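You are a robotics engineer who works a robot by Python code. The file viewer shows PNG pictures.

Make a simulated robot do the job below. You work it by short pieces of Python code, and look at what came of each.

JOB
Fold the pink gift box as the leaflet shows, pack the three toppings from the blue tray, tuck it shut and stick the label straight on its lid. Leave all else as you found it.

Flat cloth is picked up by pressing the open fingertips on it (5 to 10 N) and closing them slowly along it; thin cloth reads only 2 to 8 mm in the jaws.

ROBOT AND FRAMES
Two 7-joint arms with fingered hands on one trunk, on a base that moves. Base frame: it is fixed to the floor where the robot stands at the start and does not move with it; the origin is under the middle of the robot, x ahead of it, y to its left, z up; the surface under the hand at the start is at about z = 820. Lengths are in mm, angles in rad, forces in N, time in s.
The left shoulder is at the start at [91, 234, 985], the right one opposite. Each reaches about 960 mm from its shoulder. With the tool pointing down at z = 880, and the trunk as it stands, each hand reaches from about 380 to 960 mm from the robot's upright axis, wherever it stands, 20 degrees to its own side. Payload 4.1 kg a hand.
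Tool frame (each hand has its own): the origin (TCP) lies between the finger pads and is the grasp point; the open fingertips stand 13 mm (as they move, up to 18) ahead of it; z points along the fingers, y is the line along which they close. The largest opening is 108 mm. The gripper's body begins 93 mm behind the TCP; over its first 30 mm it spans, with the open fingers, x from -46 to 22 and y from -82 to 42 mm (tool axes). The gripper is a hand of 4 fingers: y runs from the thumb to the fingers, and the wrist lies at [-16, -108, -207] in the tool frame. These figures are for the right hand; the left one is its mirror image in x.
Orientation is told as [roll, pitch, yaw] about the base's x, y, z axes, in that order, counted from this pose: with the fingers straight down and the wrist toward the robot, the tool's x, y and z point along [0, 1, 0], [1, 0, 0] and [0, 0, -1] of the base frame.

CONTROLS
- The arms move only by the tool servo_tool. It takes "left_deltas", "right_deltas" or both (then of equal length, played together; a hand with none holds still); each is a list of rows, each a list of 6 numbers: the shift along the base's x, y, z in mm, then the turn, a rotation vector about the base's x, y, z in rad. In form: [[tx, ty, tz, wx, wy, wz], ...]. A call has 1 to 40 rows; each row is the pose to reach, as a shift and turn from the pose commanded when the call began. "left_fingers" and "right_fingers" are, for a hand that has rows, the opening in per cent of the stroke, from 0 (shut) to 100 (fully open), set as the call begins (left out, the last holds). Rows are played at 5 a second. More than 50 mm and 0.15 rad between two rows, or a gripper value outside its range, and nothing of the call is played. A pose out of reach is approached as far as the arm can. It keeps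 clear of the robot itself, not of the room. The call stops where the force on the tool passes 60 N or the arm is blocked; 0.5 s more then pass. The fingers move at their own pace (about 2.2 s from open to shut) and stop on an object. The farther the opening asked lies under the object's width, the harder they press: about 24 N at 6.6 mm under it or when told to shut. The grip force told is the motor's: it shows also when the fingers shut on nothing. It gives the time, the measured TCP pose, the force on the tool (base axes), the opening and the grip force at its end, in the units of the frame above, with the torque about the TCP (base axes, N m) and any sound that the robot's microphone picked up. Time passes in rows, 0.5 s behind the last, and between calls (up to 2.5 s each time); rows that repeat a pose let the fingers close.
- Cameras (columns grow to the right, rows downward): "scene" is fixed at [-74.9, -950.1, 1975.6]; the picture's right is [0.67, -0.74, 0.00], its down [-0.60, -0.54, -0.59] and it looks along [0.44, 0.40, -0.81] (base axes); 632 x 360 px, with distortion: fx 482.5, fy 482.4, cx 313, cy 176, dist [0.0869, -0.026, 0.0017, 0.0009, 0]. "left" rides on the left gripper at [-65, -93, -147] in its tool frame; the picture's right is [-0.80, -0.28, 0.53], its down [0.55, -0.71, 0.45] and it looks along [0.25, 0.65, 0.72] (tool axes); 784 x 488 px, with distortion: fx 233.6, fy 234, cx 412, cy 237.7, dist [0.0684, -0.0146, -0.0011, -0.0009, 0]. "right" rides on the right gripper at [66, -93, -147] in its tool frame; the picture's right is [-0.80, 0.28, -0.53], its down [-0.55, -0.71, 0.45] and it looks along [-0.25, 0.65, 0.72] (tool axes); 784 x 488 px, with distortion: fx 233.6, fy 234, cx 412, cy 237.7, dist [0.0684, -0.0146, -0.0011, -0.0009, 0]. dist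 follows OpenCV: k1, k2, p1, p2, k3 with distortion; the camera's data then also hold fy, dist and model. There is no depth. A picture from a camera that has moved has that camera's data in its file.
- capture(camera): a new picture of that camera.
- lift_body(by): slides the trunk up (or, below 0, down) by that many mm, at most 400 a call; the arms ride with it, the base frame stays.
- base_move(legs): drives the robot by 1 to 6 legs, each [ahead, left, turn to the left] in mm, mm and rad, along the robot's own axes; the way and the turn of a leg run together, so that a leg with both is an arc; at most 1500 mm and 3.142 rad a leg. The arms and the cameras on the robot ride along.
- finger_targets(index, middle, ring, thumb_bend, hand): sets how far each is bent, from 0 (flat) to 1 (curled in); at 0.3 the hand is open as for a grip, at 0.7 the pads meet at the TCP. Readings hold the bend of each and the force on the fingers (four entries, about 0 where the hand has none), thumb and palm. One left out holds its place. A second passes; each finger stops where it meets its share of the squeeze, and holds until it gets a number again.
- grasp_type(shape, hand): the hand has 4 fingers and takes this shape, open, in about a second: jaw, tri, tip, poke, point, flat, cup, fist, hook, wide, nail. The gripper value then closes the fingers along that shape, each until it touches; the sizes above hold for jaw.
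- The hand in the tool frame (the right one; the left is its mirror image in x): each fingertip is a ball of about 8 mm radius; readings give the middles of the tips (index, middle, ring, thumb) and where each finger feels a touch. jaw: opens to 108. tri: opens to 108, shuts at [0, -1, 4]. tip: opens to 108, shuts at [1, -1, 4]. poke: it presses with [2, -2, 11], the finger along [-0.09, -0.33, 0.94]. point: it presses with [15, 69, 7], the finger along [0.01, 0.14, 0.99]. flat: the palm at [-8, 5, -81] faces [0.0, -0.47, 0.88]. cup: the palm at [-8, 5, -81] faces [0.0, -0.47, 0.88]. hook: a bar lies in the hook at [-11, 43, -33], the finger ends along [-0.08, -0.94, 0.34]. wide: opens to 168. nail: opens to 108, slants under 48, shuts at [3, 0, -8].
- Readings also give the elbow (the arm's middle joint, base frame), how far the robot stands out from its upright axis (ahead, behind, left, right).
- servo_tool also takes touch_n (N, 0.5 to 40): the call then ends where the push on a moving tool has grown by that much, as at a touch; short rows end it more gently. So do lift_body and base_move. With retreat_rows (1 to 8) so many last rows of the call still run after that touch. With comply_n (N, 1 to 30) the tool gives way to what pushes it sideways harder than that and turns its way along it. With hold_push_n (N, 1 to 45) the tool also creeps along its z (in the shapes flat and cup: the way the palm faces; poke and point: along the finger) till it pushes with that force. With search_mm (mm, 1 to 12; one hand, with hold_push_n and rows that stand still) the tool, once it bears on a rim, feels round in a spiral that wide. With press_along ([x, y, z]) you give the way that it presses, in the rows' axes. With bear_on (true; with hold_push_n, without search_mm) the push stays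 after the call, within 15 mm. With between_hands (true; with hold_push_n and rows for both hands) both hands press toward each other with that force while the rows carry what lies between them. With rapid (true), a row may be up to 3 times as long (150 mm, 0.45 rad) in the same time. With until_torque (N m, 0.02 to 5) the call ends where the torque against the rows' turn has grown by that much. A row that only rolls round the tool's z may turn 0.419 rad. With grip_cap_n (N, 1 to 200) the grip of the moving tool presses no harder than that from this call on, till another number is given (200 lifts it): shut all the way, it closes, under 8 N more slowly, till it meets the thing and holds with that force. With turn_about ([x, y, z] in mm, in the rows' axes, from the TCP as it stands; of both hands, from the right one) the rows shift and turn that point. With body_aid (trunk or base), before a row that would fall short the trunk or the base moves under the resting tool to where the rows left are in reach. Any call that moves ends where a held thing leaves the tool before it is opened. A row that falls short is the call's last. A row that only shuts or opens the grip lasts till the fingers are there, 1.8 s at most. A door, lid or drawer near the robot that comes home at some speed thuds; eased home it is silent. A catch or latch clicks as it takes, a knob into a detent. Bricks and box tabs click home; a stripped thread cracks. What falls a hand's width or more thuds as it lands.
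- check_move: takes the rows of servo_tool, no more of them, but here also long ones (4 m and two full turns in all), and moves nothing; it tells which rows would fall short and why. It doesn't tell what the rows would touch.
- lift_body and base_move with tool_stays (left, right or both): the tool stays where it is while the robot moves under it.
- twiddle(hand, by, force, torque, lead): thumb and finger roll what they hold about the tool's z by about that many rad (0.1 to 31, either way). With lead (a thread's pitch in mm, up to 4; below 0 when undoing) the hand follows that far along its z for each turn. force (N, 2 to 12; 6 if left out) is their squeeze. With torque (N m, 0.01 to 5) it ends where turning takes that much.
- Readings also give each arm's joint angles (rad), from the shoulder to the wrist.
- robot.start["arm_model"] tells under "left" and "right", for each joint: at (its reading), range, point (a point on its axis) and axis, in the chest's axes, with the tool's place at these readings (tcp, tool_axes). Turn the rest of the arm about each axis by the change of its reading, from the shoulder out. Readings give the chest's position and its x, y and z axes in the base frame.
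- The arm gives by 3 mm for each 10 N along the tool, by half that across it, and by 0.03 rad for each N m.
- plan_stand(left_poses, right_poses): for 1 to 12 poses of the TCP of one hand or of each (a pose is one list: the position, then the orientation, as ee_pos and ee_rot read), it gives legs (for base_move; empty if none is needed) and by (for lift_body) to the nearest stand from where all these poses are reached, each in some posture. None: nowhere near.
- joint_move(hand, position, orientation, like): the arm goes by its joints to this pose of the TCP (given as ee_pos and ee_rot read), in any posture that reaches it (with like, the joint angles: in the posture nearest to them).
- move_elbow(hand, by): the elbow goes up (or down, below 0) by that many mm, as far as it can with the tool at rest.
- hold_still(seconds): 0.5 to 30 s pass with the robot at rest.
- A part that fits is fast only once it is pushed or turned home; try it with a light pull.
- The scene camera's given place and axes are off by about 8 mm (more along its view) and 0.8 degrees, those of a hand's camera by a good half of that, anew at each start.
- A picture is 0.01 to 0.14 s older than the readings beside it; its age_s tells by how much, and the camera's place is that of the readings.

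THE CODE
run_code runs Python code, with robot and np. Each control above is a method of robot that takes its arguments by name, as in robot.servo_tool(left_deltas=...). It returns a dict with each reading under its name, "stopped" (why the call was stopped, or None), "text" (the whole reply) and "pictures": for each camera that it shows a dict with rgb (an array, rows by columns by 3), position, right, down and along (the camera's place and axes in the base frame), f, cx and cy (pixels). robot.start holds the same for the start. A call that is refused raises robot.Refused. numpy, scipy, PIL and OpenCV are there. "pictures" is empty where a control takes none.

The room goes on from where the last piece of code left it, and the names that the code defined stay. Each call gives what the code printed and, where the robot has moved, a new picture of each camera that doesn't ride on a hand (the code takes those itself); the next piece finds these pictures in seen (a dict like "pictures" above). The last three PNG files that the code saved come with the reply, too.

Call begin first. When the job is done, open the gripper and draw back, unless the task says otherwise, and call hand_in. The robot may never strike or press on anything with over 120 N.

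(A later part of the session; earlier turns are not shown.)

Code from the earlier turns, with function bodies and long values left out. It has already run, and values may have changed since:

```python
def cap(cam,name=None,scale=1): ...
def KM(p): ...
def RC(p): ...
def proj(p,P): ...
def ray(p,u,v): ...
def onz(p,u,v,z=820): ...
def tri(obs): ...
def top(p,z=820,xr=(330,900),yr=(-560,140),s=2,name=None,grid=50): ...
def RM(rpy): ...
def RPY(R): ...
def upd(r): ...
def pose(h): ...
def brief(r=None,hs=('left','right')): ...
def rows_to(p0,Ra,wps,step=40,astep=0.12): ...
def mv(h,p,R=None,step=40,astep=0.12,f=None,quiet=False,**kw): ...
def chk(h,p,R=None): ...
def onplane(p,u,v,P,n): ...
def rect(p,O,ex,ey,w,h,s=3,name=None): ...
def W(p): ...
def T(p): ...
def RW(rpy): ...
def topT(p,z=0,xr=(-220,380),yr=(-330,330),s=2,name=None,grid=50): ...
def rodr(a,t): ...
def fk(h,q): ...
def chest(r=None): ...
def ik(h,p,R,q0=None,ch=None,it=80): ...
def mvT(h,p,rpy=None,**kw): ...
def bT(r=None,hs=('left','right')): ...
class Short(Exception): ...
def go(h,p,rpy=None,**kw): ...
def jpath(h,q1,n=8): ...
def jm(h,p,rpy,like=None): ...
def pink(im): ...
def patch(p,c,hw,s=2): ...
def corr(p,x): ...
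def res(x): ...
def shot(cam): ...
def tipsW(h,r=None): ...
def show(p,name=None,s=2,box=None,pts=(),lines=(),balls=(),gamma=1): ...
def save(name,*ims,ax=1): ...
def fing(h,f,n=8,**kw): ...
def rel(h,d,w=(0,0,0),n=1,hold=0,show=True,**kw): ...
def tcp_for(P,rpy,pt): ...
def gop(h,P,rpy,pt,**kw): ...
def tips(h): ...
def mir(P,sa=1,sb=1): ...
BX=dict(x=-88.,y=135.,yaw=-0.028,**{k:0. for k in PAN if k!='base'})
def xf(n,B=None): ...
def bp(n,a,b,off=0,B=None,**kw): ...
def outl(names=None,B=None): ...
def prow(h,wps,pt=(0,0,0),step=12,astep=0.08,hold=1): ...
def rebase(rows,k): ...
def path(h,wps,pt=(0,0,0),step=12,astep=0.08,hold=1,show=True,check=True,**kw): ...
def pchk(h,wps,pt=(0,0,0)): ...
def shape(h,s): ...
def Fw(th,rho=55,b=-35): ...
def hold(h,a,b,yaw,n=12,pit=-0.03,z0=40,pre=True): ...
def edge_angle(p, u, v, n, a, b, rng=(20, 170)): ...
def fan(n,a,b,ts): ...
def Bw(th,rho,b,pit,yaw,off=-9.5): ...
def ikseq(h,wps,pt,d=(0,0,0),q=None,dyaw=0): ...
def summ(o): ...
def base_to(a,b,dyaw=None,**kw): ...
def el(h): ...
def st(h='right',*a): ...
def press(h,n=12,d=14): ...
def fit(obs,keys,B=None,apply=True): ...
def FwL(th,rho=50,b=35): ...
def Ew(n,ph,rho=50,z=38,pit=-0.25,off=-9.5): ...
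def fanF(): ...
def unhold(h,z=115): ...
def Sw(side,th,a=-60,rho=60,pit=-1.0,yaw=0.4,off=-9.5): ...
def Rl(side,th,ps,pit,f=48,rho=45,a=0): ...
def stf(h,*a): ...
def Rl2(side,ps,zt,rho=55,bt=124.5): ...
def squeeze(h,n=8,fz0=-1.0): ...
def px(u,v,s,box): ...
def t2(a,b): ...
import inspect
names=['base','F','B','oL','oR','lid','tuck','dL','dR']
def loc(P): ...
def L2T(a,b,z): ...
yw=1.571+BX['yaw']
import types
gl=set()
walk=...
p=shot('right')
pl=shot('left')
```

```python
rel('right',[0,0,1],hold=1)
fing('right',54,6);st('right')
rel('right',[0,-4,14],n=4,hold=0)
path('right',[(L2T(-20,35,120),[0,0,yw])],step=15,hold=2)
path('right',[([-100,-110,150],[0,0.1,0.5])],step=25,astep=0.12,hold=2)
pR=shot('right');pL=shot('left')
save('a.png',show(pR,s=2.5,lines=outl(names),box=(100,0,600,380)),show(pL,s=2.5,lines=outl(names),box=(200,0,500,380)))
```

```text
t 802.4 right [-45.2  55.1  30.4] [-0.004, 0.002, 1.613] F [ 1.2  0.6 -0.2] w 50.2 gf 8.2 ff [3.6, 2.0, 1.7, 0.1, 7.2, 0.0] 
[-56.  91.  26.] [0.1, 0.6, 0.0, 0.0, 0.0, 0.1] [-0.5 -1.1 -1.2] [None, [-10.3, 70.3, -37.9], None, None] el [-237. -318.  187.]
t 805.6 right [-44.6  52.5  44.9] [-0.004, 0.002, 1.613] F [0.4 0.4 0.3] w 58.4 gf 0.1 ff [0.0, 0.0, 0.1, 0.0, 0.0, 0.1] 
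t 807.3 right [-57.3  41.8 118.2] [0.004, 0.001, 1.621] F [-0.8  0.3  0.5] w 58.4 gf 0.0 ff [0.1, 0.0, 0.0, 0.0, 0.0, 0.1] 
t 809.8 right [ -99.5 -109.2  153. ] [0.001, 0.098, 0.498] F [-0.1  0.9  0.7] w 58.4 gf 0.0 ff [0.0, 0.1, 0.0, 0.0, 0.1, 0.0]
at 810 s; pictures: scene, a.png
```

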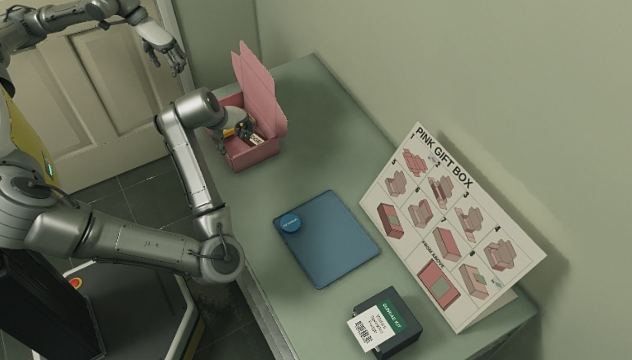

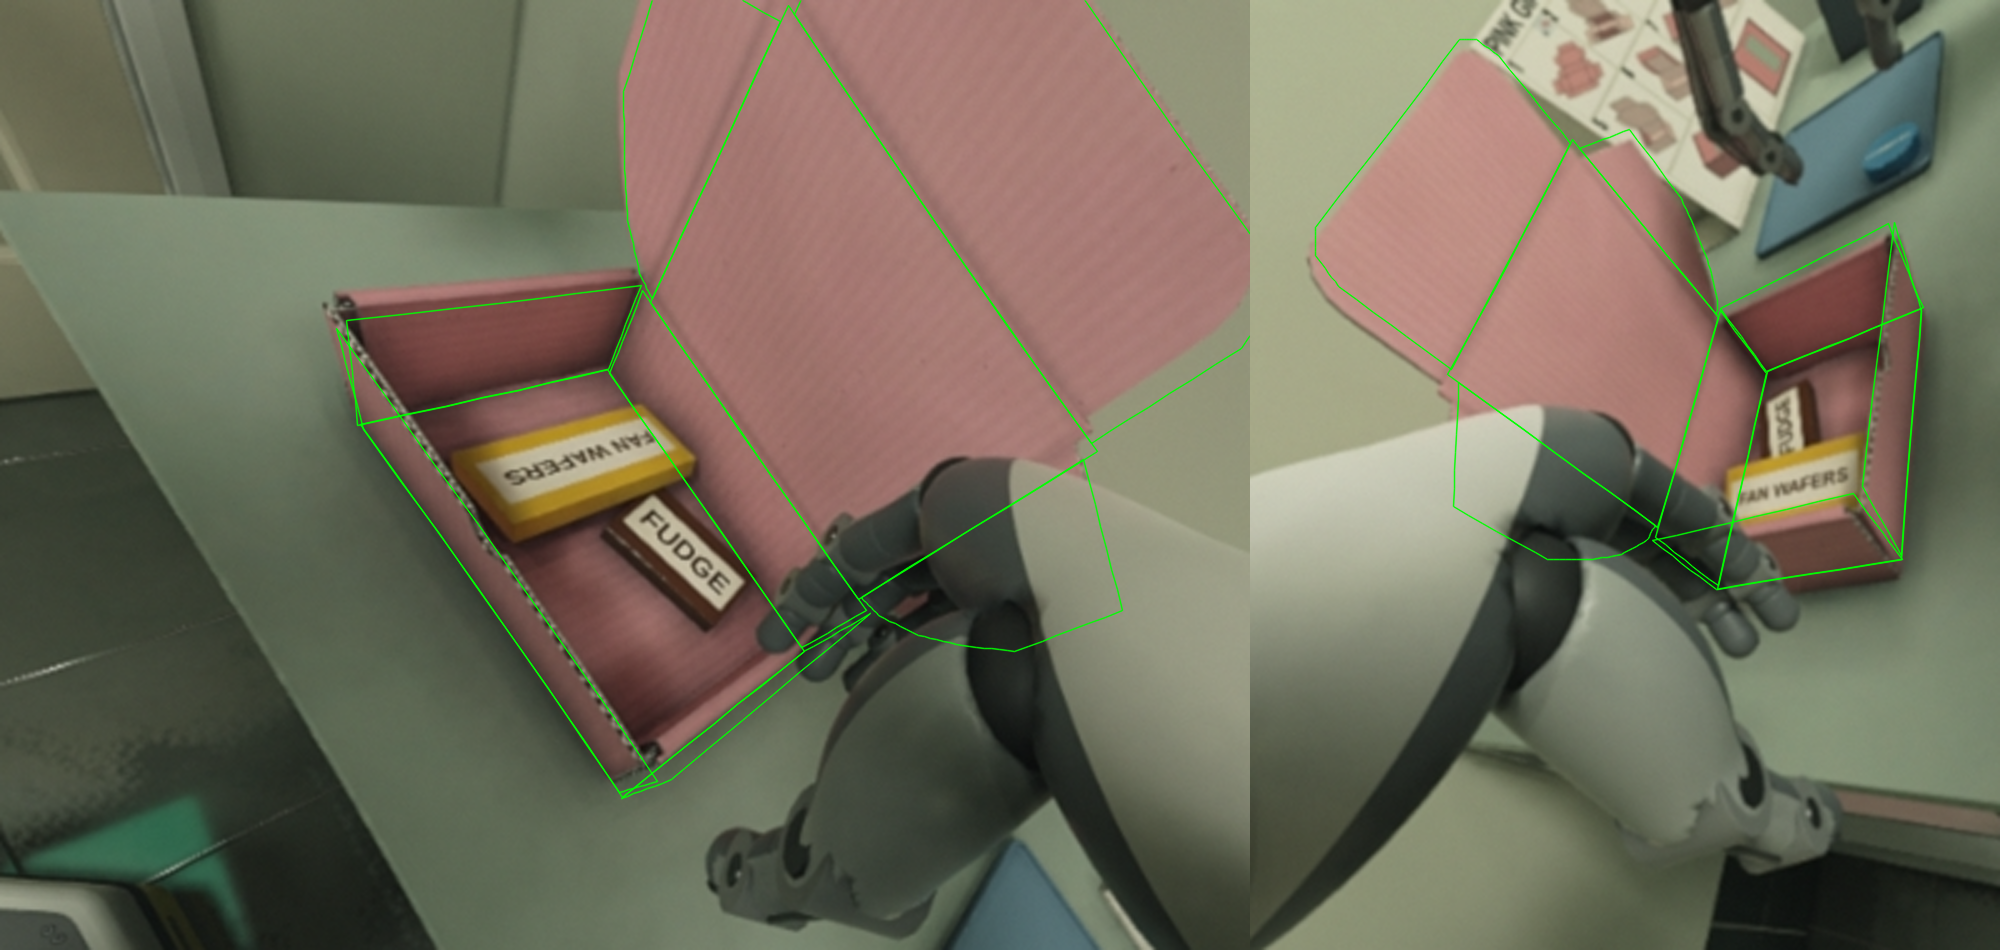

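```python
def q(u,v,s=2.5,o=(100,0)): return (u+o[0]*s,v+o[1]*s)
obs=[(pR,2.5,'oL',-75,186,*q(337,291)),(pR,2.5,'oL',75,186,*q(637,268)),(pR,2.5,'oR',-75,-186,*q(661,757)),(pR,2.5,'F',-145.5,112,*q(325,303)),(pR,2.5,'F',-145.5,-112,*q(642,762)),(pR,2.5,'lid',288.5,-102,*q(1088,420)),
(pL,2.5,'base',-74,115,*q(1898-1250,576,o=(200,0))),(pL,2.5,'base',-74,-115,*q(1920-1250,315,o=(200,0))),(pL,2.5,'oR',-75,-186,*q(1887-1250,233,o=(200,0))),(pL,2.5,'oL',-75,186,*q(1848-1250,511,o=(200,0))),(pL,2.5,'lid',288.5,102,*q(1443-1250,385,o=(200,0))),(pL,2.5,'lid',288.5,-102,*q(1572-1250,155,o=(200,0)))]
fit(obs,['x','y','yaw','F','lid'])
save('a.png',show(pR,s=6,box=(260,140,420,270),gamma=0.8),show(pL,s=6,box=(350,110,480,240),gamma=0.8))
show(pR,'b.png',s=3,lines=outl(names),box=(150,50,550,350));
```

```text
{'x': -33.836, 'y': 18.118, 'yaw': 0.041, 'F': 84.327, 'lid': -3.995} res [ 0.   2.6 -1.2  0.8 -1.4 -0.2 -0.3  0.8 -0.1 -1.  -3.   2.3 -1.1 -0.8 -0.3  1.  -0.8  0.2 -0.8 -0.4 -2.1  0.8 -2.8 -1.7]
at 810 s; pictures: a.png, b.png
```

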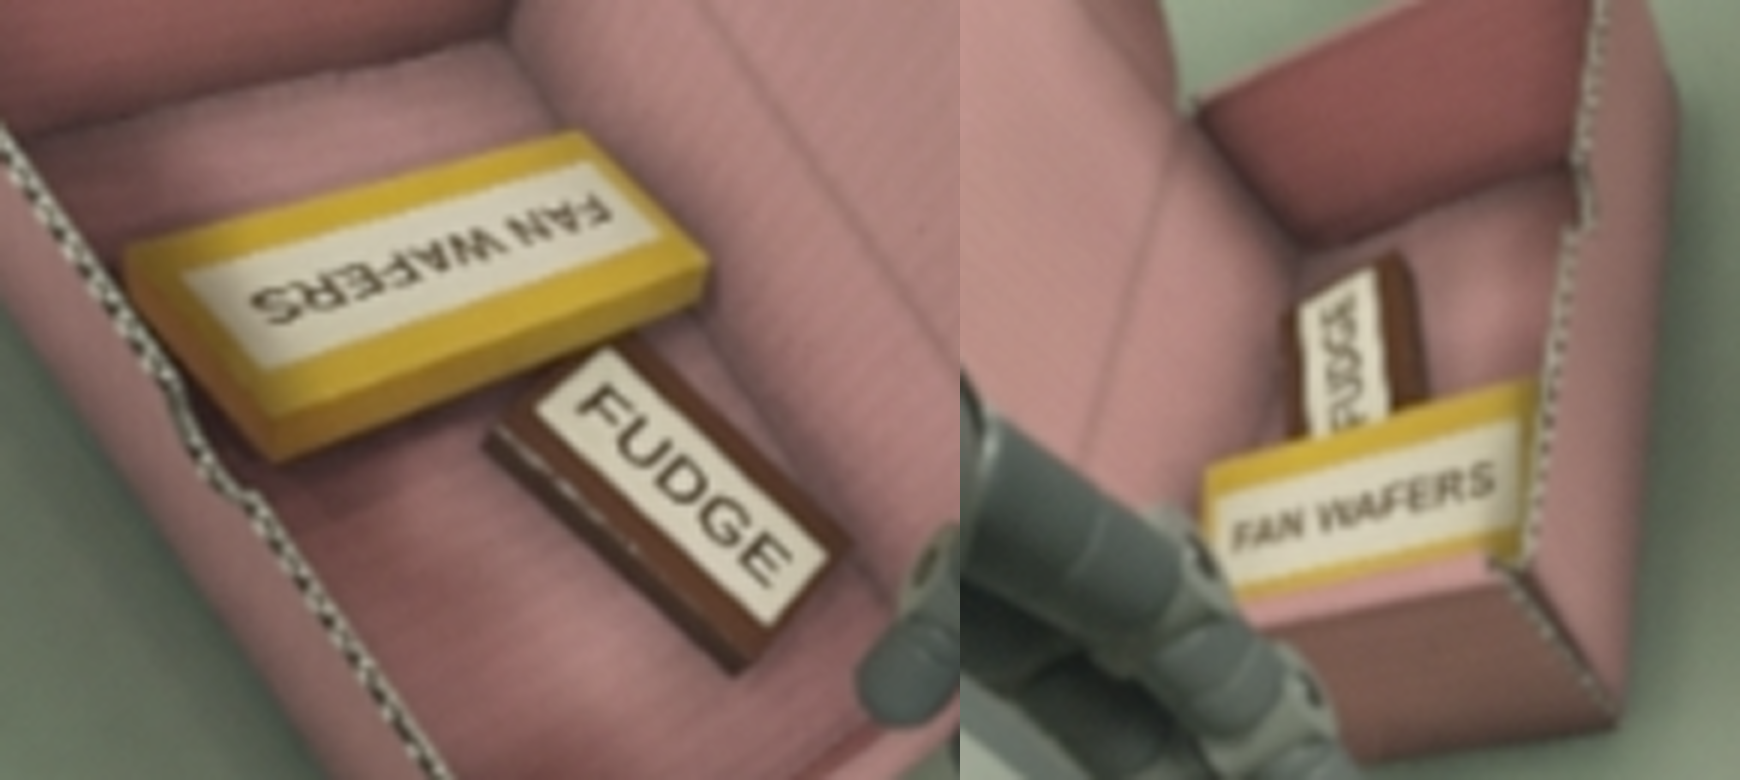

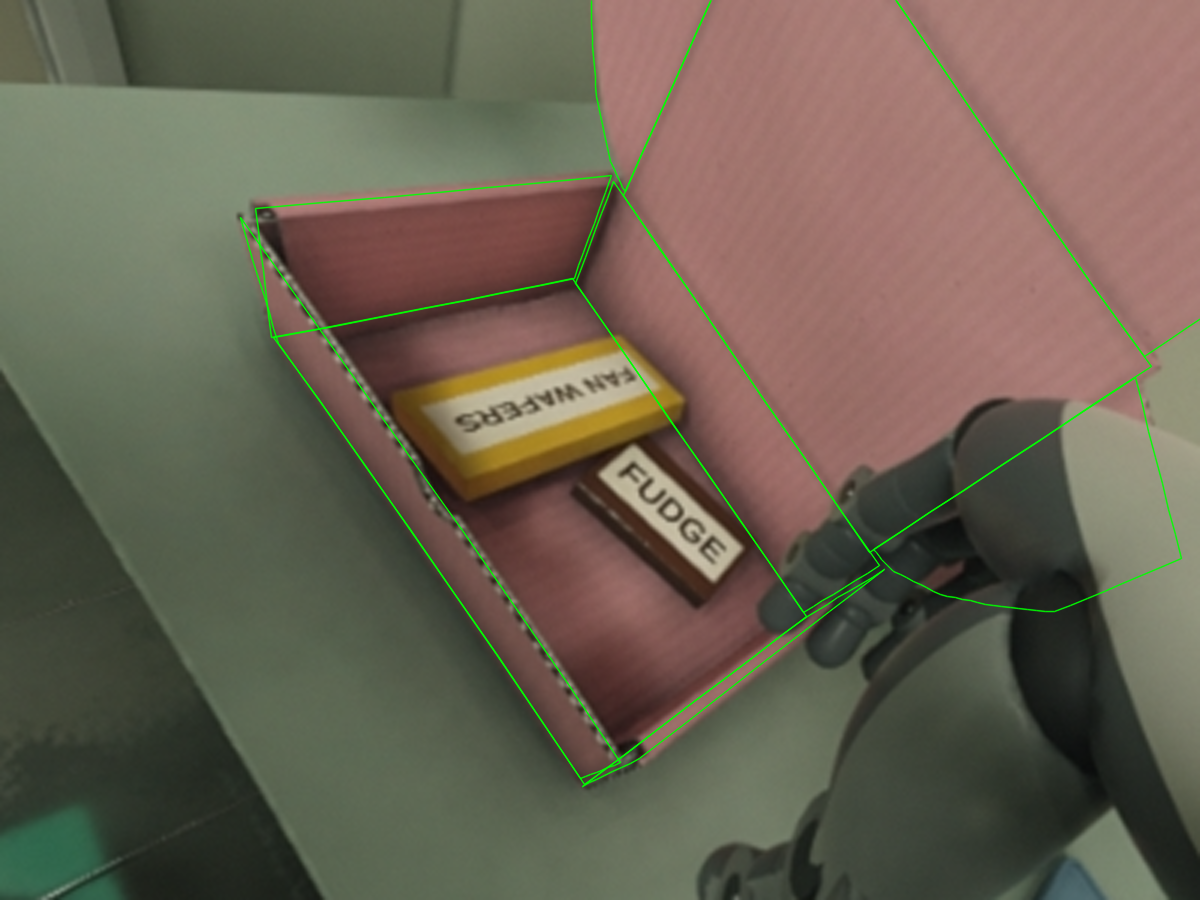

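```python
A1=tri([(pR,*px(710,262,6,(260,140))),(pL,*px(1205-960,470,6,(350,110)))])
A2=tri([(pR,*px(275,420,6,(260,140))),(pL,*px(1540-960,378,6,(350,110)))])
print(A1,A2)
for A in (A1,A2):
    A=A[0] if isinstance(A,tuple) else A
    print(loc(T(A)).round(1))
for u,v,z in [(580,130,22),(128,248,18),(485,432,18),(738,665,18),(853,548,18)]:
    print(loc(T(onz(pR,*px(u,v,6,(260,140)),W([0,0,z])[2]))).round(1))
```

```text
(array([ 570.82, -131.22,  850.32]), [np.float64(1.3186011206645711), np.float64(1.3186011206647894)]) (array([456.13, -97.72, 849.47]), [np.float64(1.5738960882477564), np.float64(1.5738960882478108)])
[65.3 15.2 28.8]
[-54.2  16.8  28. ]
[63.  64.8 20.5]
[-52.6  68.2  16.5]
[-8.4  1.5 16.5]
[ 12.1 -76.7  16.5]
[ 61.5 -66.8  16.5]
at 810 s; pictures: none, as the robot has not moved
```

```python
yw=1.571+BX['yaw']
path('right',[(L2T(-12,-32,120),[0,0,yw])],step=25,astep=0.12,f=8,grip_cap_n=5,hold=3)
path('right',[(L2T(-5,-32,50),[0,0,yw])],step=12,hold=2)
path('right',[(L2T(-5,-32,31),[0,0,yw])],step=3,touch_n=2,hold=1);st('right')
path('right',[(L2T(-5,-6,31),[0,0,yw])],step=2,touch_n=3,hold=1);st('right')
p=shot('right');pl=shot('left')
save('a.png',show(p,s=2,lines=outl(names),box=(100,0,700,488)),show(pl,s=2,lines=outl(names),box=(200,0,550,488)))
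```

```text
t 812.5 right [-44.3 -14.9 119.1] [-0.001, 0.001, 1.621] F [ 0.3  0.5 -0.4] w 9.4 gf 0.2 ff [0.0, 0.0, 0.0, 0.0, 0.1, 0.0] 
t 814.2 right [-38.3 -14.3  48.7] [0.001, 0.0, 1.613] F [-0.1  0.4 -1.2] w 9.4 gf 0.0 ff [0.0, 0.0, 0.1, 0.1, 0.1, 0.0] 
t 815.8 right [-37.2 -14.3  31.3] [0.0, 0.0, 1.613] F [-0.1  0.3  0.2] w 9.4 gf 0.1 ff [0.0, 0.0, 0.0, 0.0, 0.0, 0.1] 
[-46.  -2.  27.] [0.0, 0.0, 0.0, 0.0, 0.0, 0.1] [-0.1  0.3  0.2] None el [-250. -375.  187.]
t 819.0 right [-38.6  11.3  31.6] [0.0, 0.002, 1.613] F [-0.3 -0.6  0. ] w 9.5 gf 0.1 ff [0.0, 0.0, 0.0, 0.0, 0.0, 0.0] 
[-47.  23.  28.] [0.0, 0.0, 0.0, 0.0, 0.0, 0.0] [-0.3 -0.6  0. ] None el [-242. -353.  192.]
at 819 s; pictures: scene, a.png
```

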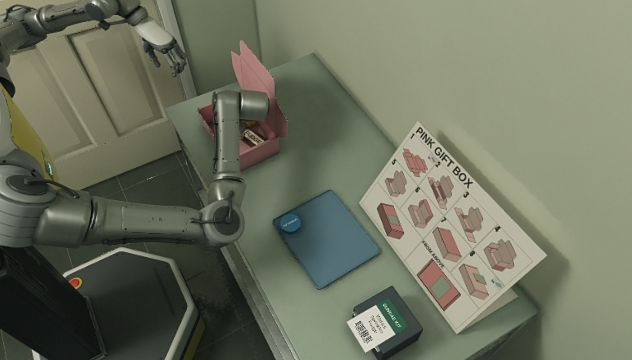

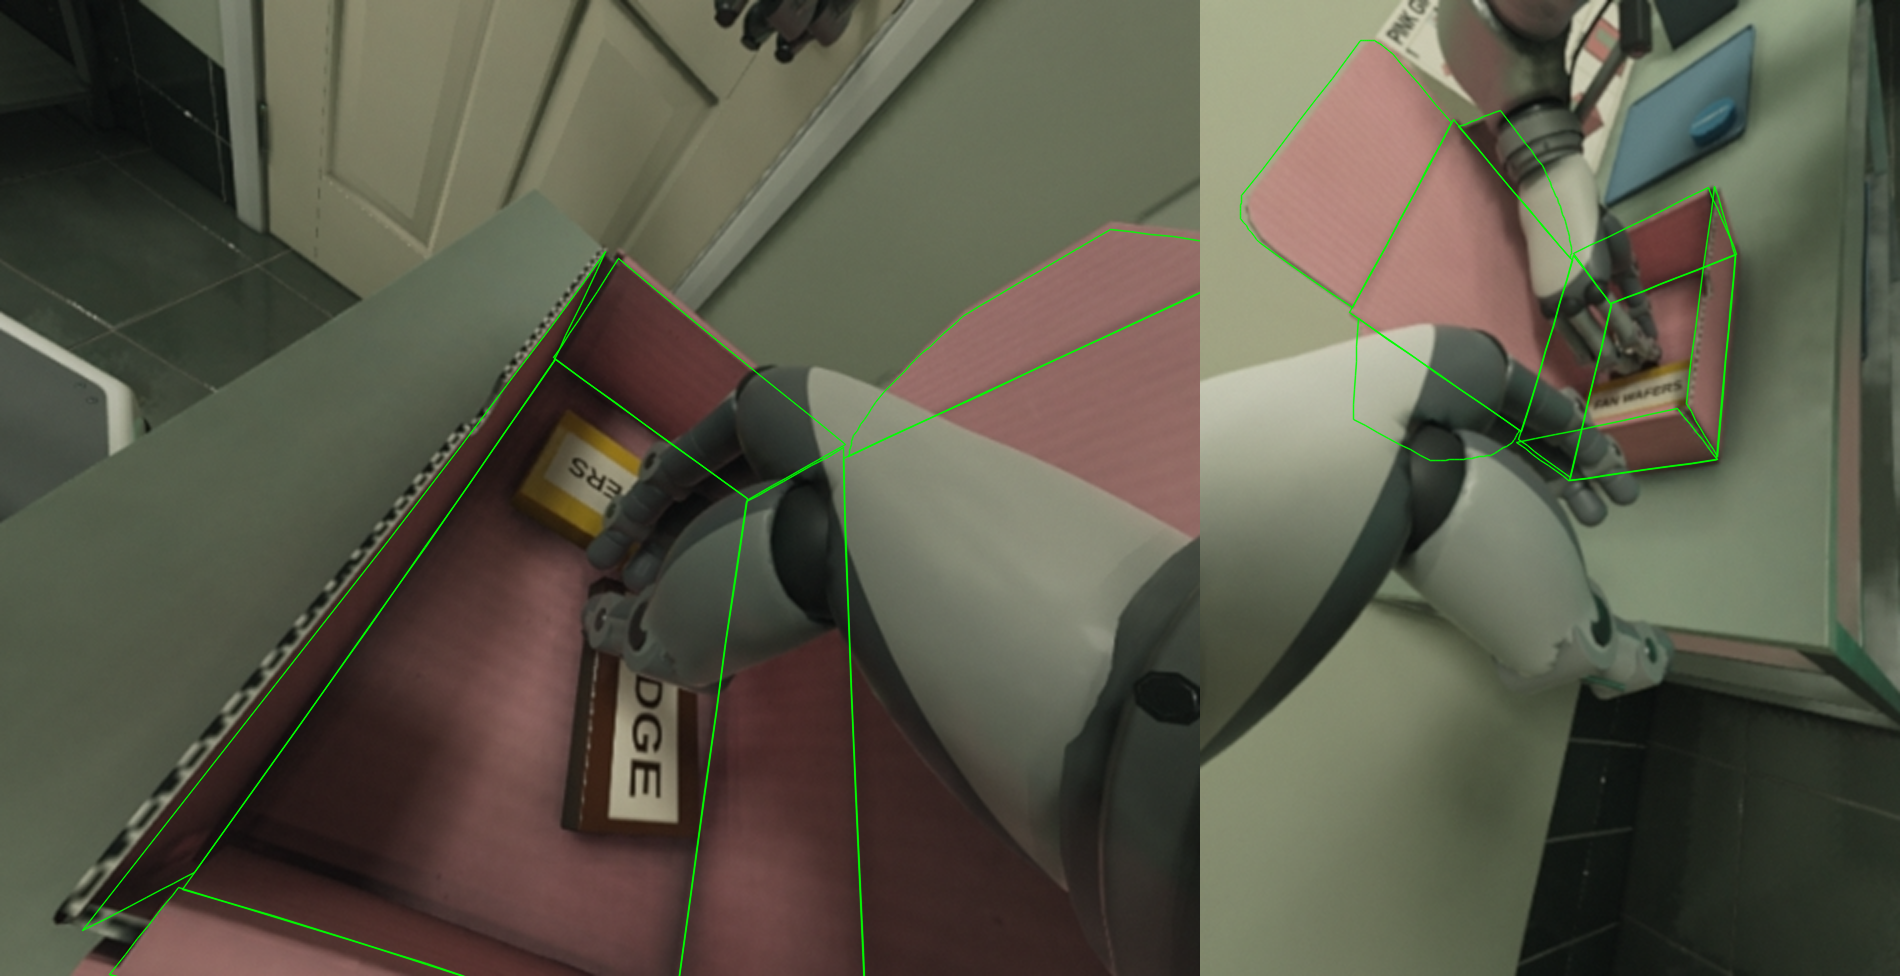

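```python
path('right',[(L2T(-8,-16,45),[0,0,yw]),(L2T(-15,-20,120),[0,0,yw])],step=15,hold=1)
path('right',[([-110,-130,150],[0,0.1,0.7])],step=25,astep=0.12,hold=3)
pR=shot('right');show(pR,'a.png',s=3,lines=outl(names),box=(150,50,550,350))
path('right',[([-80,-300,130],[0,0,0.7])],step=30,hold=1)
shape('right','tri')
path('right',[([-49,-338.5,60],[0,0,0.7])],step=20,hold=4,f=62,grip_cap_n=8)
print(tips('right').round(1))
p=shot('right');show(p,'b.png',s=2,balls=list(tipsW('right')))
save('c.png',topT(p,21,(-110,20),(-400,-270),s=6,grid=10),topT(p,8,(-110,20),(-400,-270),s=6,grid=10))
```

```text
t 821.0 right [-48.2  -2.9 119.7] [-0.001, 0.0, 1.602] F [-0.4 -0.2  0.9] w 9.5 gf 0.1 ff [0.0, 0.1, 0.0, 0.0, 0.1, 0.1] 
t 823.3 right [-109.2 -129.6  150.4] [0.0, 0.099, 0.706] F [0.2 0.2 0.9] w 9.5 gf 0.0 ff [0.0, 0.0, 0.0, 0.0, 0.0, 0.0] 
t 825.8 right [ -82.3 -300.5  129.3] [-0.002, -0.001, 0.696] F [ 0.1 -0.4  0. ] w 9.5 gf 0.1 ff [0.1, 0.1, 0.1, 0.1, 0.0, 0.0] 
t 829.4 right [ -48.1 -337.6   59.6] [0.002, 0.0, 0.704] F [0.8 1.1 0.2] w 66.8 gf 0.0 ff [0.1, 0.0, 0.1, 0.0, 0.1, 0.0] 
[[ -22.4 -304.4   54.4]
 [ -10.6 -318.5   56.2]
 [ -36.  -363.6  119.4]
 [ -76.6 -367.8   56.5]]
at 829 s; pictures: scene, a.png, b.png, c.png
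```

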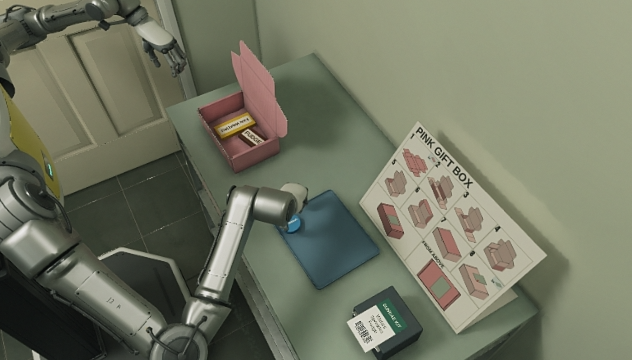

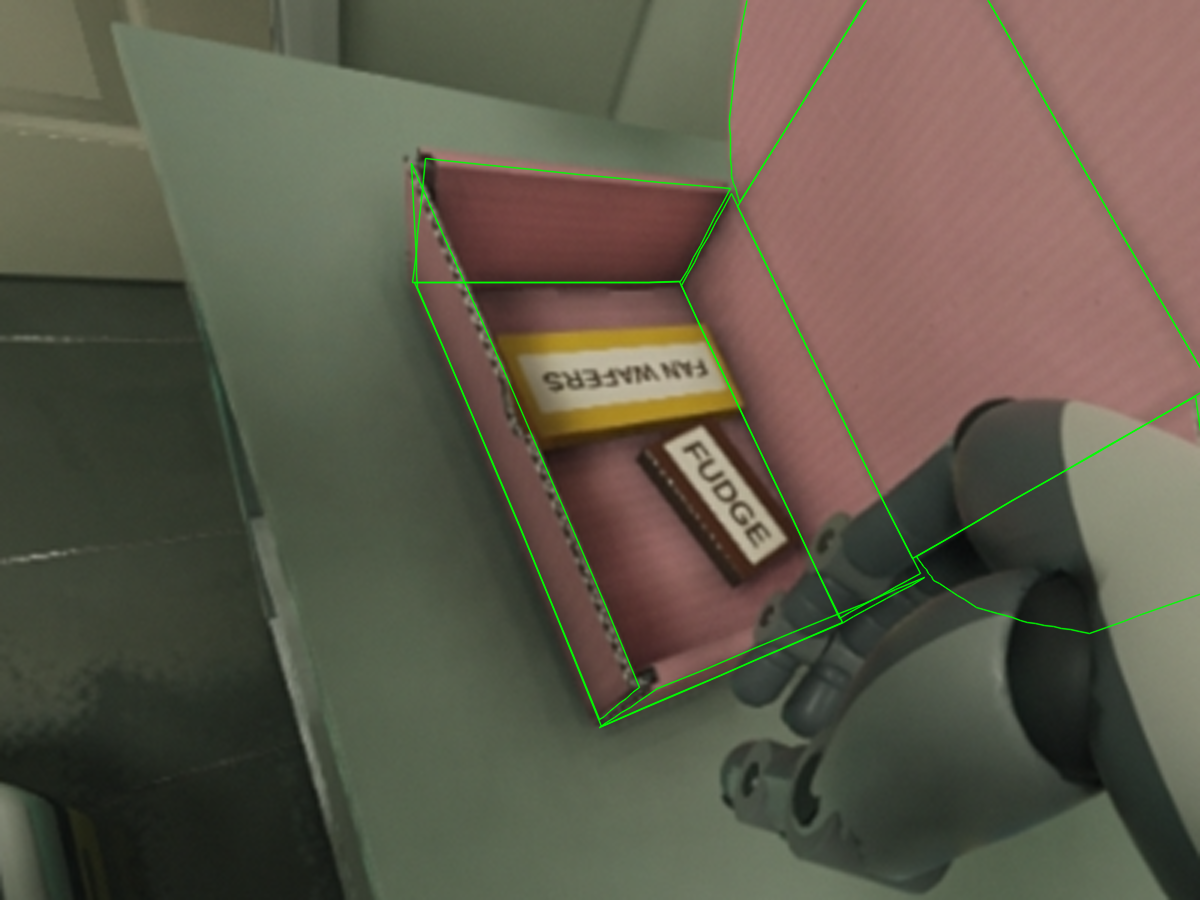

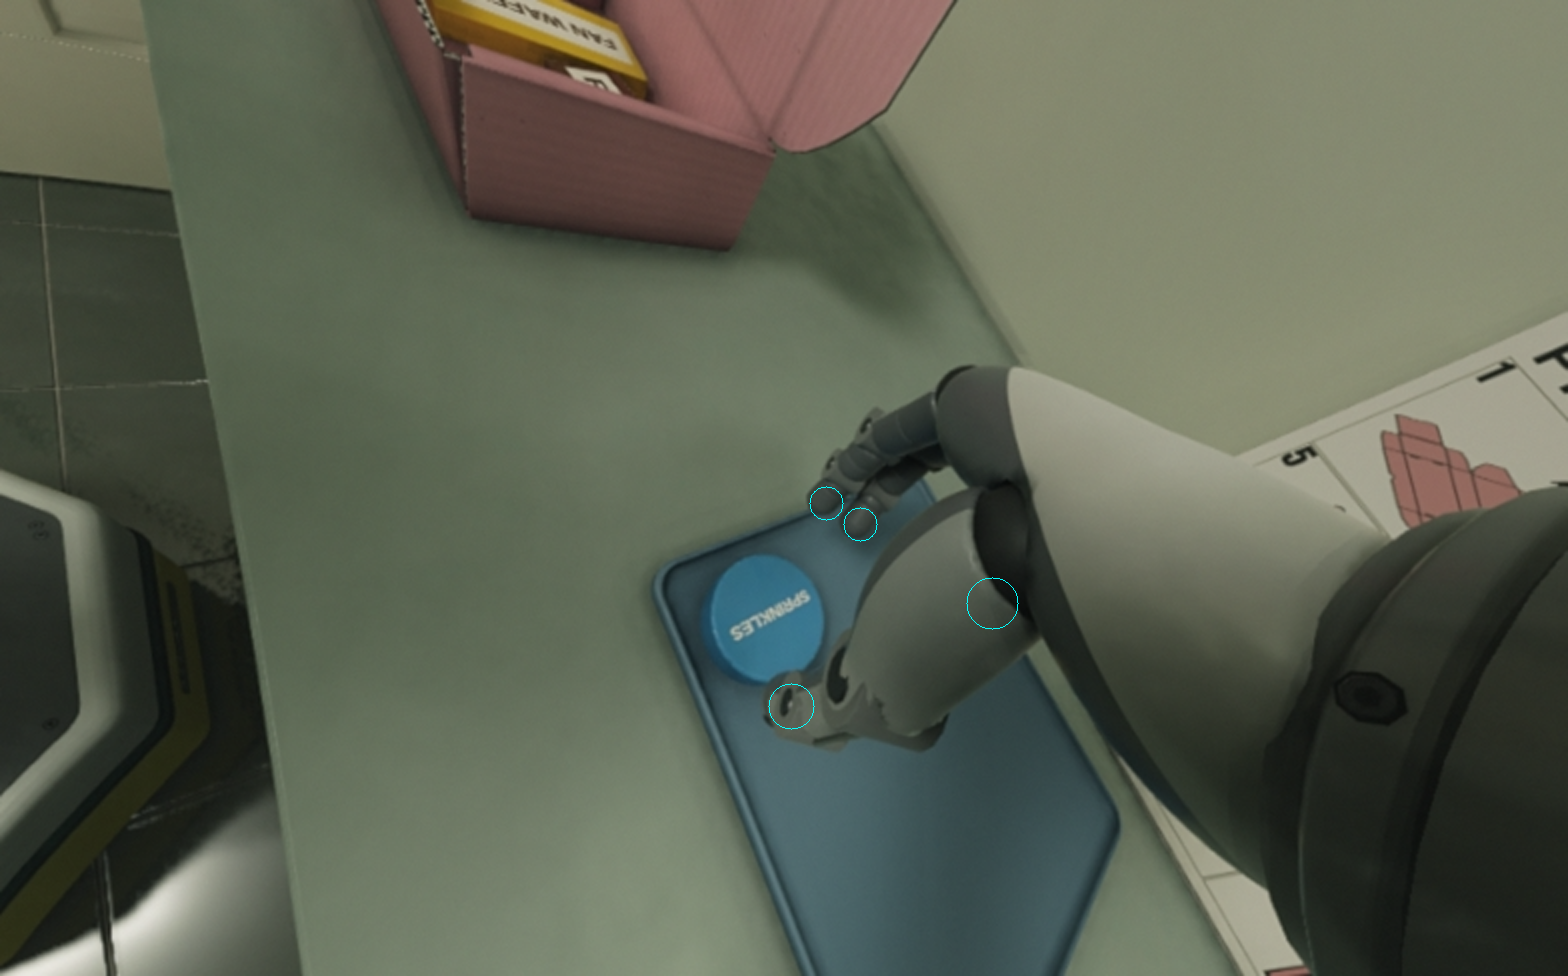

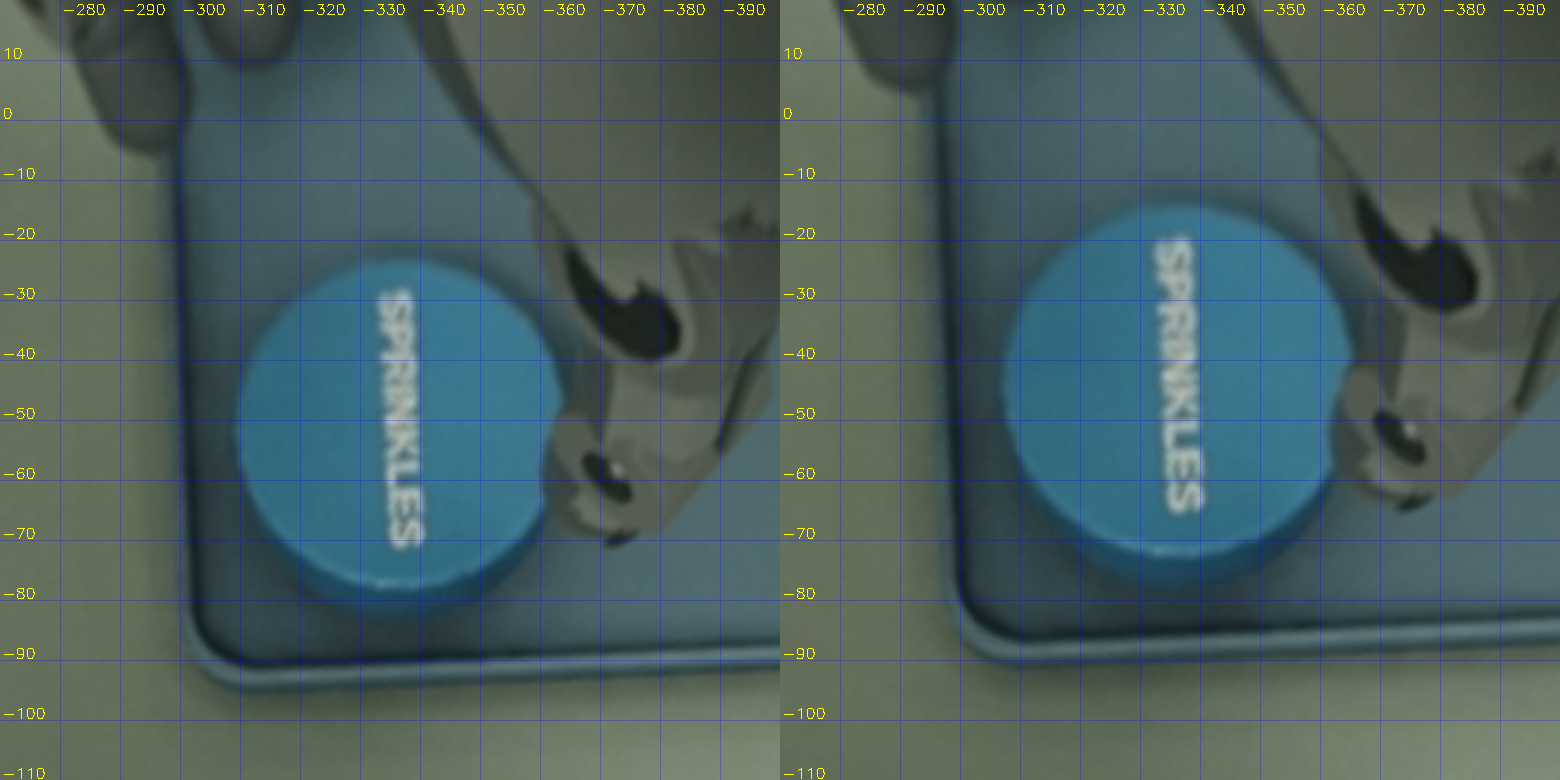

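```python
c=[-50.3,-336.9]
path('right',[([*c,30],[0,0,0.68])],step=10,hold=3,f=57);print(tips('right').round(1))
path('right',[([*c,12],[0,0,0.68])],step=2,touch_n=2,hold=0);st('right')
rel('right',[0,0,0.8],hold=1)
fing('right',0,10,grip_cap_n=8);bT(hs=('right',));st('right')
path('right',[([*c,50],None)],step=8,hold=2)
p=shot('right');show(p,'a.png',s=2,balls=list(tipsW('right')));
```

```text
t 830.7 right [ -50.3 -336.3   30.7] [-0.002, 0.003, 0.68] F [0.3 0.1 0.2] w 63.0 gf 0.2 ff [0.0, 0.1, 0.0, 0.0, 0.0, 0.0] 
[[ -25.1 -305.    25.6]
 [ -14.2 -320.    26.8]
 [ -38.8 -362.3   90.7]
 [ -78.5 -363.9   27.4]]
t 832.6 right [ -49.4 -336.8   21.6] [-0.002, 0.003, 0.68] F [-0.1 -0.7 -1. ] w 62.1 gf 0.0 ff [0.2, 0.0, 0.0, 0.1, 0.1, 0.0] STOP:stopped in row 7 (right hand): the force on the tool changed by as much as was asked; the commanded pose now lies on the row's line, as far along as the tool got
[ -25. -306.   15.] [0.2, 0.0, 0.0, 0.1, 0.1, 0.0] [-0.1 -0.7 -1. ] None el [-429. -565.  172.]
t 833.1 right [ -49.4 -336.8   21.6] [-0.002, 0.003, 0.68] F [ 0.2 -0.3  1.1] w 62.1 gf 0.0 ff [0.1, 0.0, 0.0, 0.1, 0.1, 0.0] 
t 835.6 right [ -49.3 -336.7   21.6] [-0.002, 0.003, 0.68] F [-0.9  1.  -0.4] w 48.8 gf 8.2 ff [3.4, 4.3, 0.1, 0.0, 7.3, 0.0] 
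[ -32. -311.   18.] [3.4, 4.3, 0.1, 0.0, 7.3, 0.0] [-0.9  1.  -0.4] [[6.9, 25.1, 4.2], [-8.9, 26.6, 3.3], None, [-2.9, -27.5, 2.6]] el [-429. -565.  172.]
t 837.3 right [ -50.  -337.3   51.9] [-0.002, 0.001, 0.68] F [ 0.5  0.5 -0.5] w 49.2 gf 8.0 ff [3.4, 4.2, 0.0, 0.0, 7.4, 0.1]
at 837 s; pictures: scene, a.png
```

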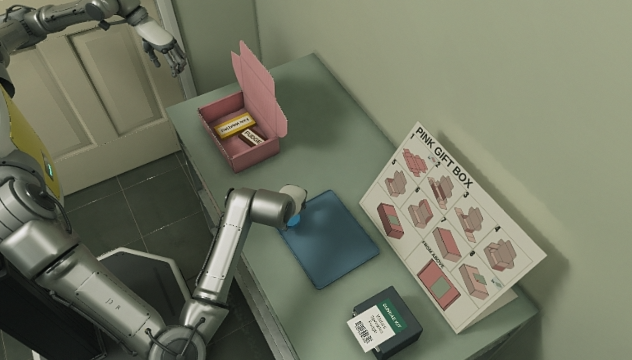

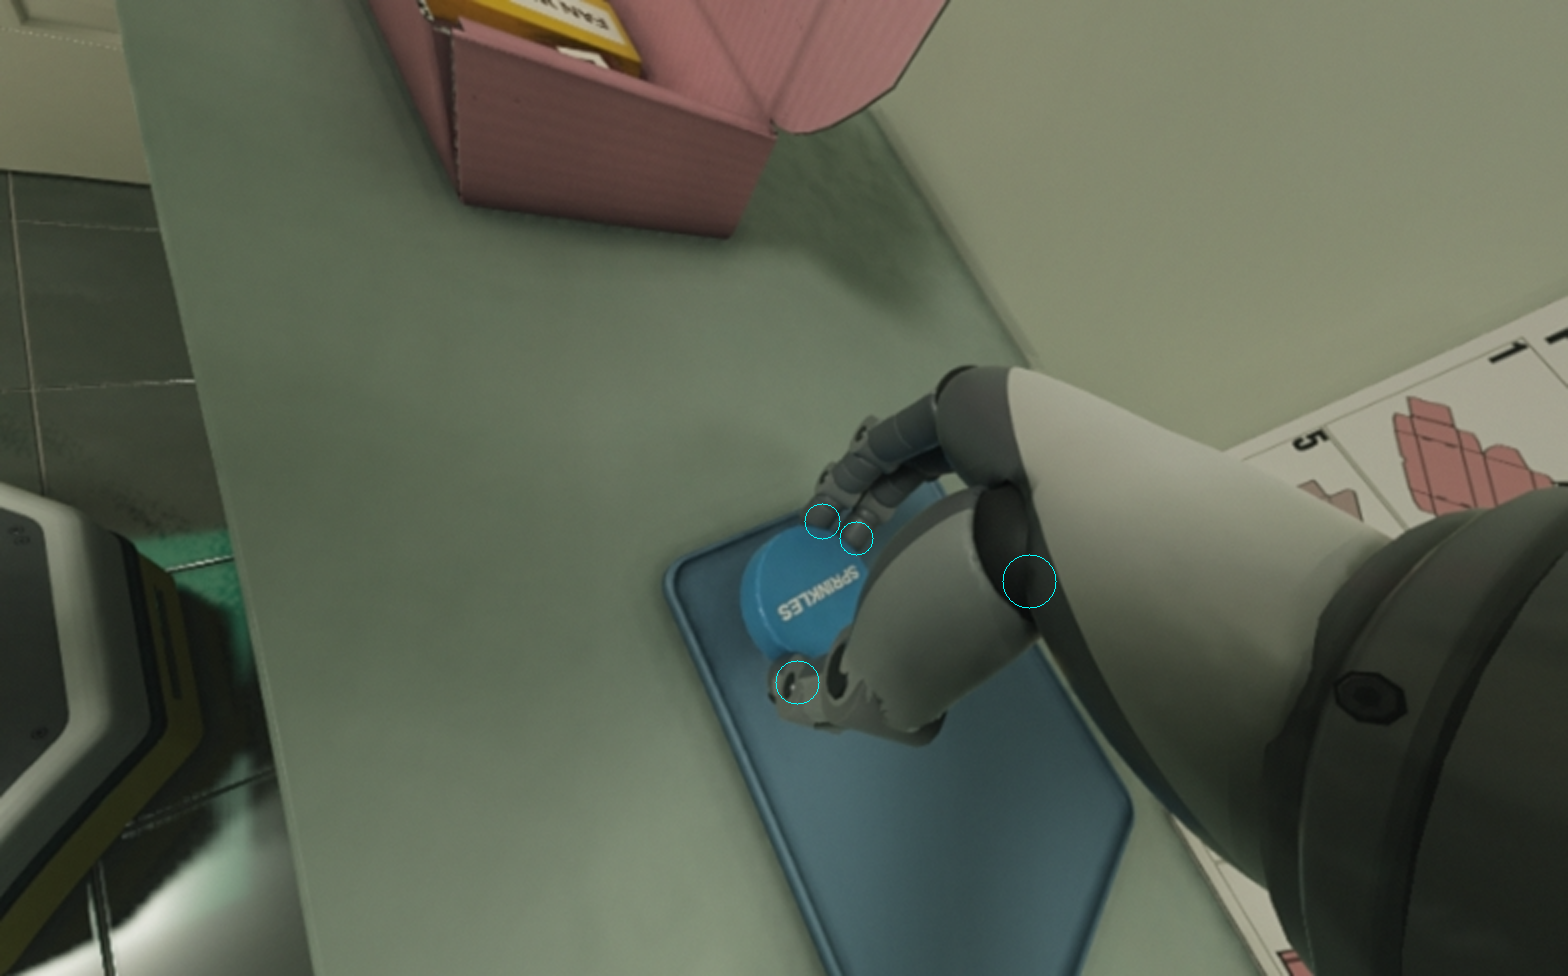

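```python
for u,v,z in [(643,450,17),(738,575,17),(800,535,17),(538,436,20),(742,396,20),(706,325,20)]:
    print(loc(T(onz(pR,*px(u,v,3,(150,50)),W([0,0,z])[2]))).round(1))
yw=1.6+BX['yaw']
path('right',[([*c,125],None)],step=12,show=False)
path('right',[([-80,-200,125],[0,0,1.3]),(L2T(-32,-37,125),[0,0,yw])],step=20,hold=2)
path('right',[(L2T(-32,-36,50),[0,0,yw])],step=5,touch_n=2,hold=1);st('right')
p=shot('right');pl=shot('left')
save('a.png',show(p,s=2,lines=outl(names),box=(100,0,700,488)),show(pl,s=2,lines=outl(names),box=(200,0,550,488)))
```

```text
[-7.4  3.3 15.5]
[ 13.1 -73.   15.5]
[ 61.1 -62.6  15.5]
[-56.5  17.4  18.5]
[64.2 23.9 18.5]
[62.8 71.  18.5]
t 844.7 right [-64.1 -21.7 125.9] [-0.002, -0.001, 1.639] F [-0.5 -0.2 -0.3] w 48.4 gf 7.8 ff [3.5, 4.7, 0.1, 0.0, 8.0, 0.1] 
t 848.6 right [-65.8 -20.7  50.1] [-0.002, -0.001, 1.639] F [ 0.7 -0.2  0.2] w 48.4 gf 7.8 ff [3.7, 4.3, 0.0, 0.0, 7.7, 0.1] 
[-76.   9.  46.] [3.7, 4.3, 0.0, 0.0, 7.7, 0.1] [ 0.7 -0.2  0.2] [[6.7, 24.4, 4.0], [-9.0, 26.6, 4.4], None, [-3.3, -28.0, 2.9]] el [-256. -393.  186.]
at 849 s; pictures: scene, a.png
```

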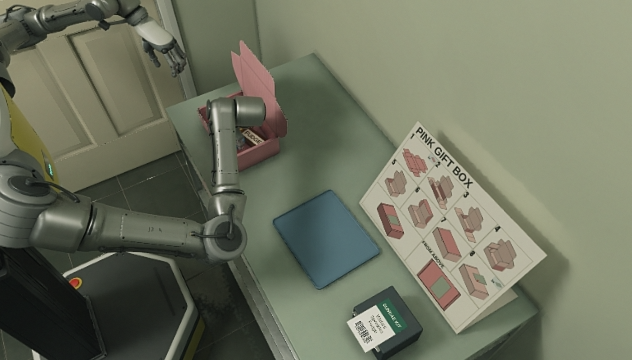

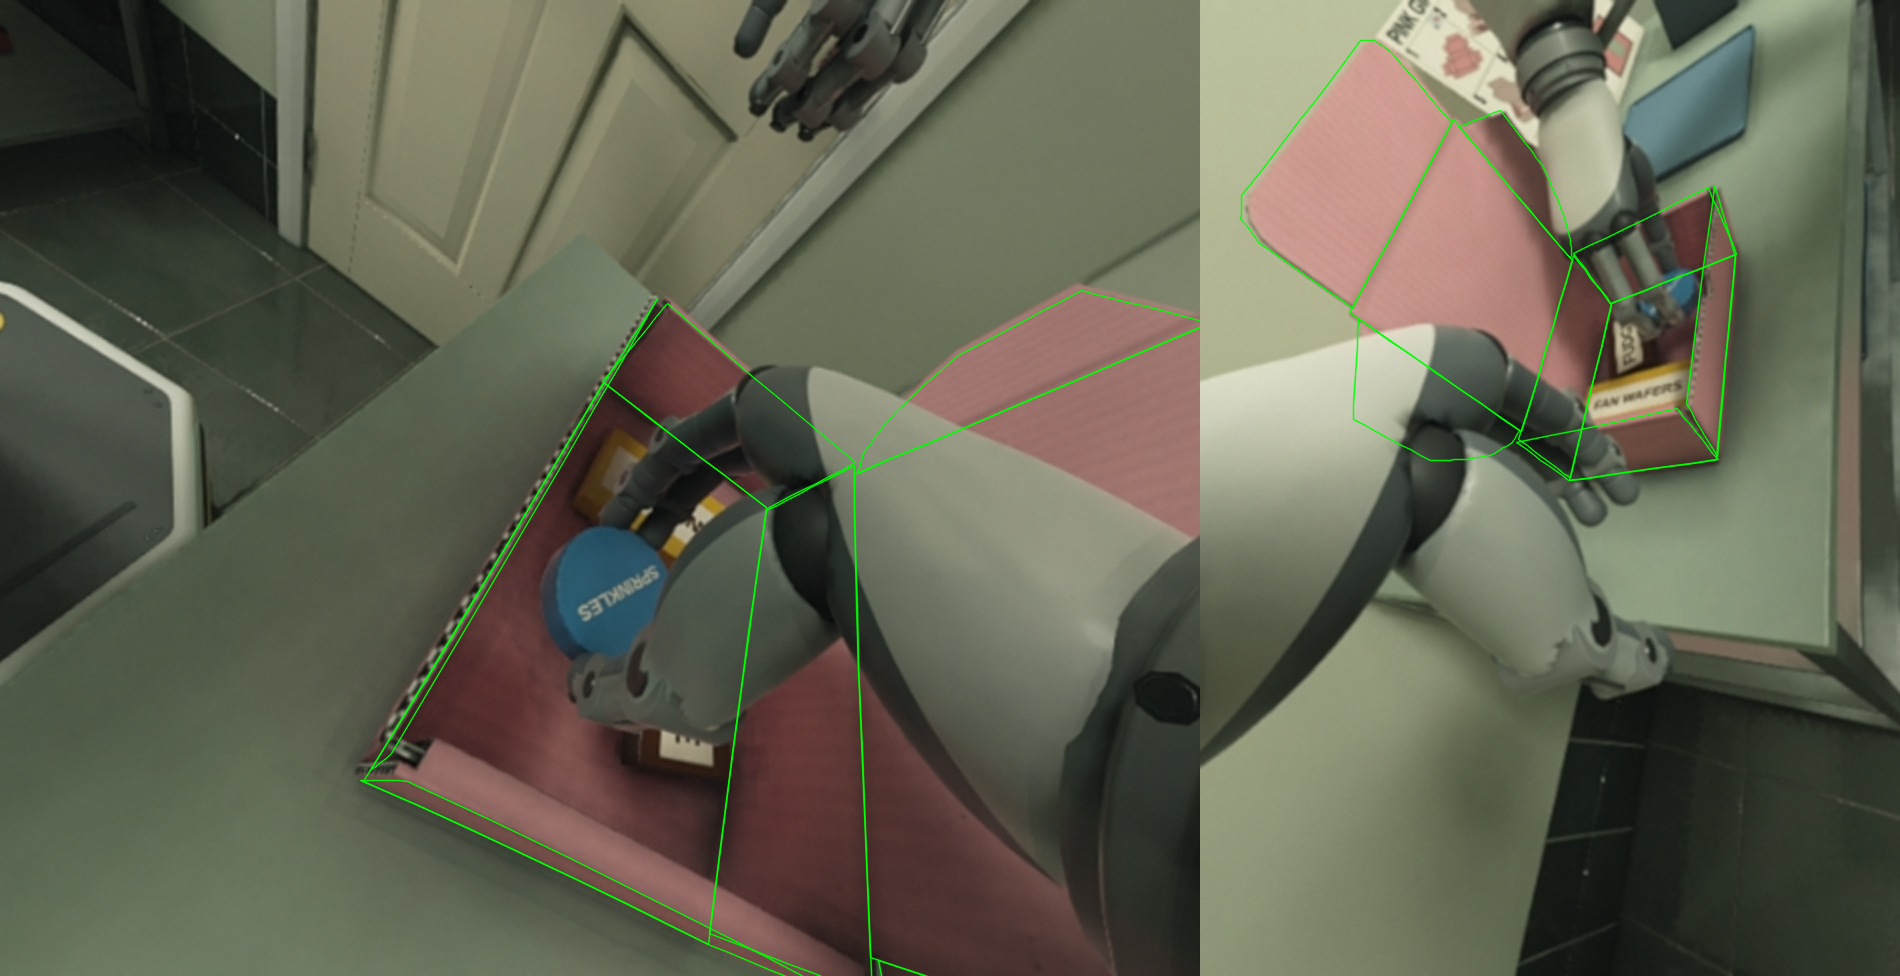

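```python
path('right',[(L2T(-29.5,-42,40),[0,0,yw])],step=3,touch_n=2,hold=1)
r=path('right',[(L2T(-29.5,-42,14),[0,0,yw])],step=2,touch_n=2.5,hold=0);st('right')
zz=T(pose('right')[0])[2]
if zz<25:
    rel('right',[0,0,0.8],hold=1)
    fing('right',55,6);st('right')
    path('right',[(L2T(-29.5,-42,45),[0,0,yw]),(L2T(-29.5,-40,120),[0,0,yw])],step=10,hold=1)
    path('right',[([-100,-130,170],[0,0.1,0.7])],step=25,astep=0.12,hold=3)
pR=shot('right');pL=shot('left')
save('a.png',show(pR,s=2.5,lines=outl(names),box=(100,0,600,380)),show(pL,s=2.5,lines=outl(names),box=(200,0,500,380)))
```

```text
t 850.1 right [-60.1 -23.8  40.5] [-0.0, -0.001, 1.639] F [0.1 0.3 0.2] w 48.1 gf 7.8 ff [3.0, 4.3, 0.0, 0.0, 7.5, 0.0] 
t 853.2 right [-62.4 -23.4  19.1] [-0.0, -0.001, 1.639] F [0.5 0.9 0.3] w 48.3 gf 8.0 ff [3.5, 4.2, 0.0, 0.0, 7.5, 0.1] STOP:stopped in row 13 (right hand): the force on the tool changed by as much as was asked; the commanded pose now lies on the row's line, as far along as the tool got
[-74.   6.  15.] [3.5, 4.2, 0.0, 0.0, 7.5, 0.1] [0.5 0.9 0.3] [[8.0, 25.2, 4.1], [-9.1, 25.5, 4.2], None, [-3.4, -27.7, 3.2]] el [-261. -390.  180.]
t 854.1 right [-62.8 -22.9  20.2] [-0.0, -0.001, 1.639] F [-0.6  0.5  0.3] w 48.7 gf 8.3 ff [3.7, 4.2, 0.1, 0.1, 7.5, 0.0] 
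[-75.  14.  15.] [0.1, 0.0, 0.0, 0.0, 0.0, 0.0] [ 0.1 -0.9 -0.1] None el [-261. -390.  180.]
t 859.1 right [-60.3 -25.3 117.9] [0.005, -0.007, 1.65] F [ 0.3 -0.   0.2] w 58.9 gf 0.0 ff [0.0, 0.0, 0.1, 0.1, 0.0, 0.0] 
t 861.3 right [ -99.7 -128.7  172. ] [0.004, 0.107, 0.691] F [-0.9  0.2  0. ] w 58.9 gf 0.0 ff [0.1, 0.0, 0.0, 0.0, 0.0, 0.0]
at 861 s; pictures: scene, a.png
```

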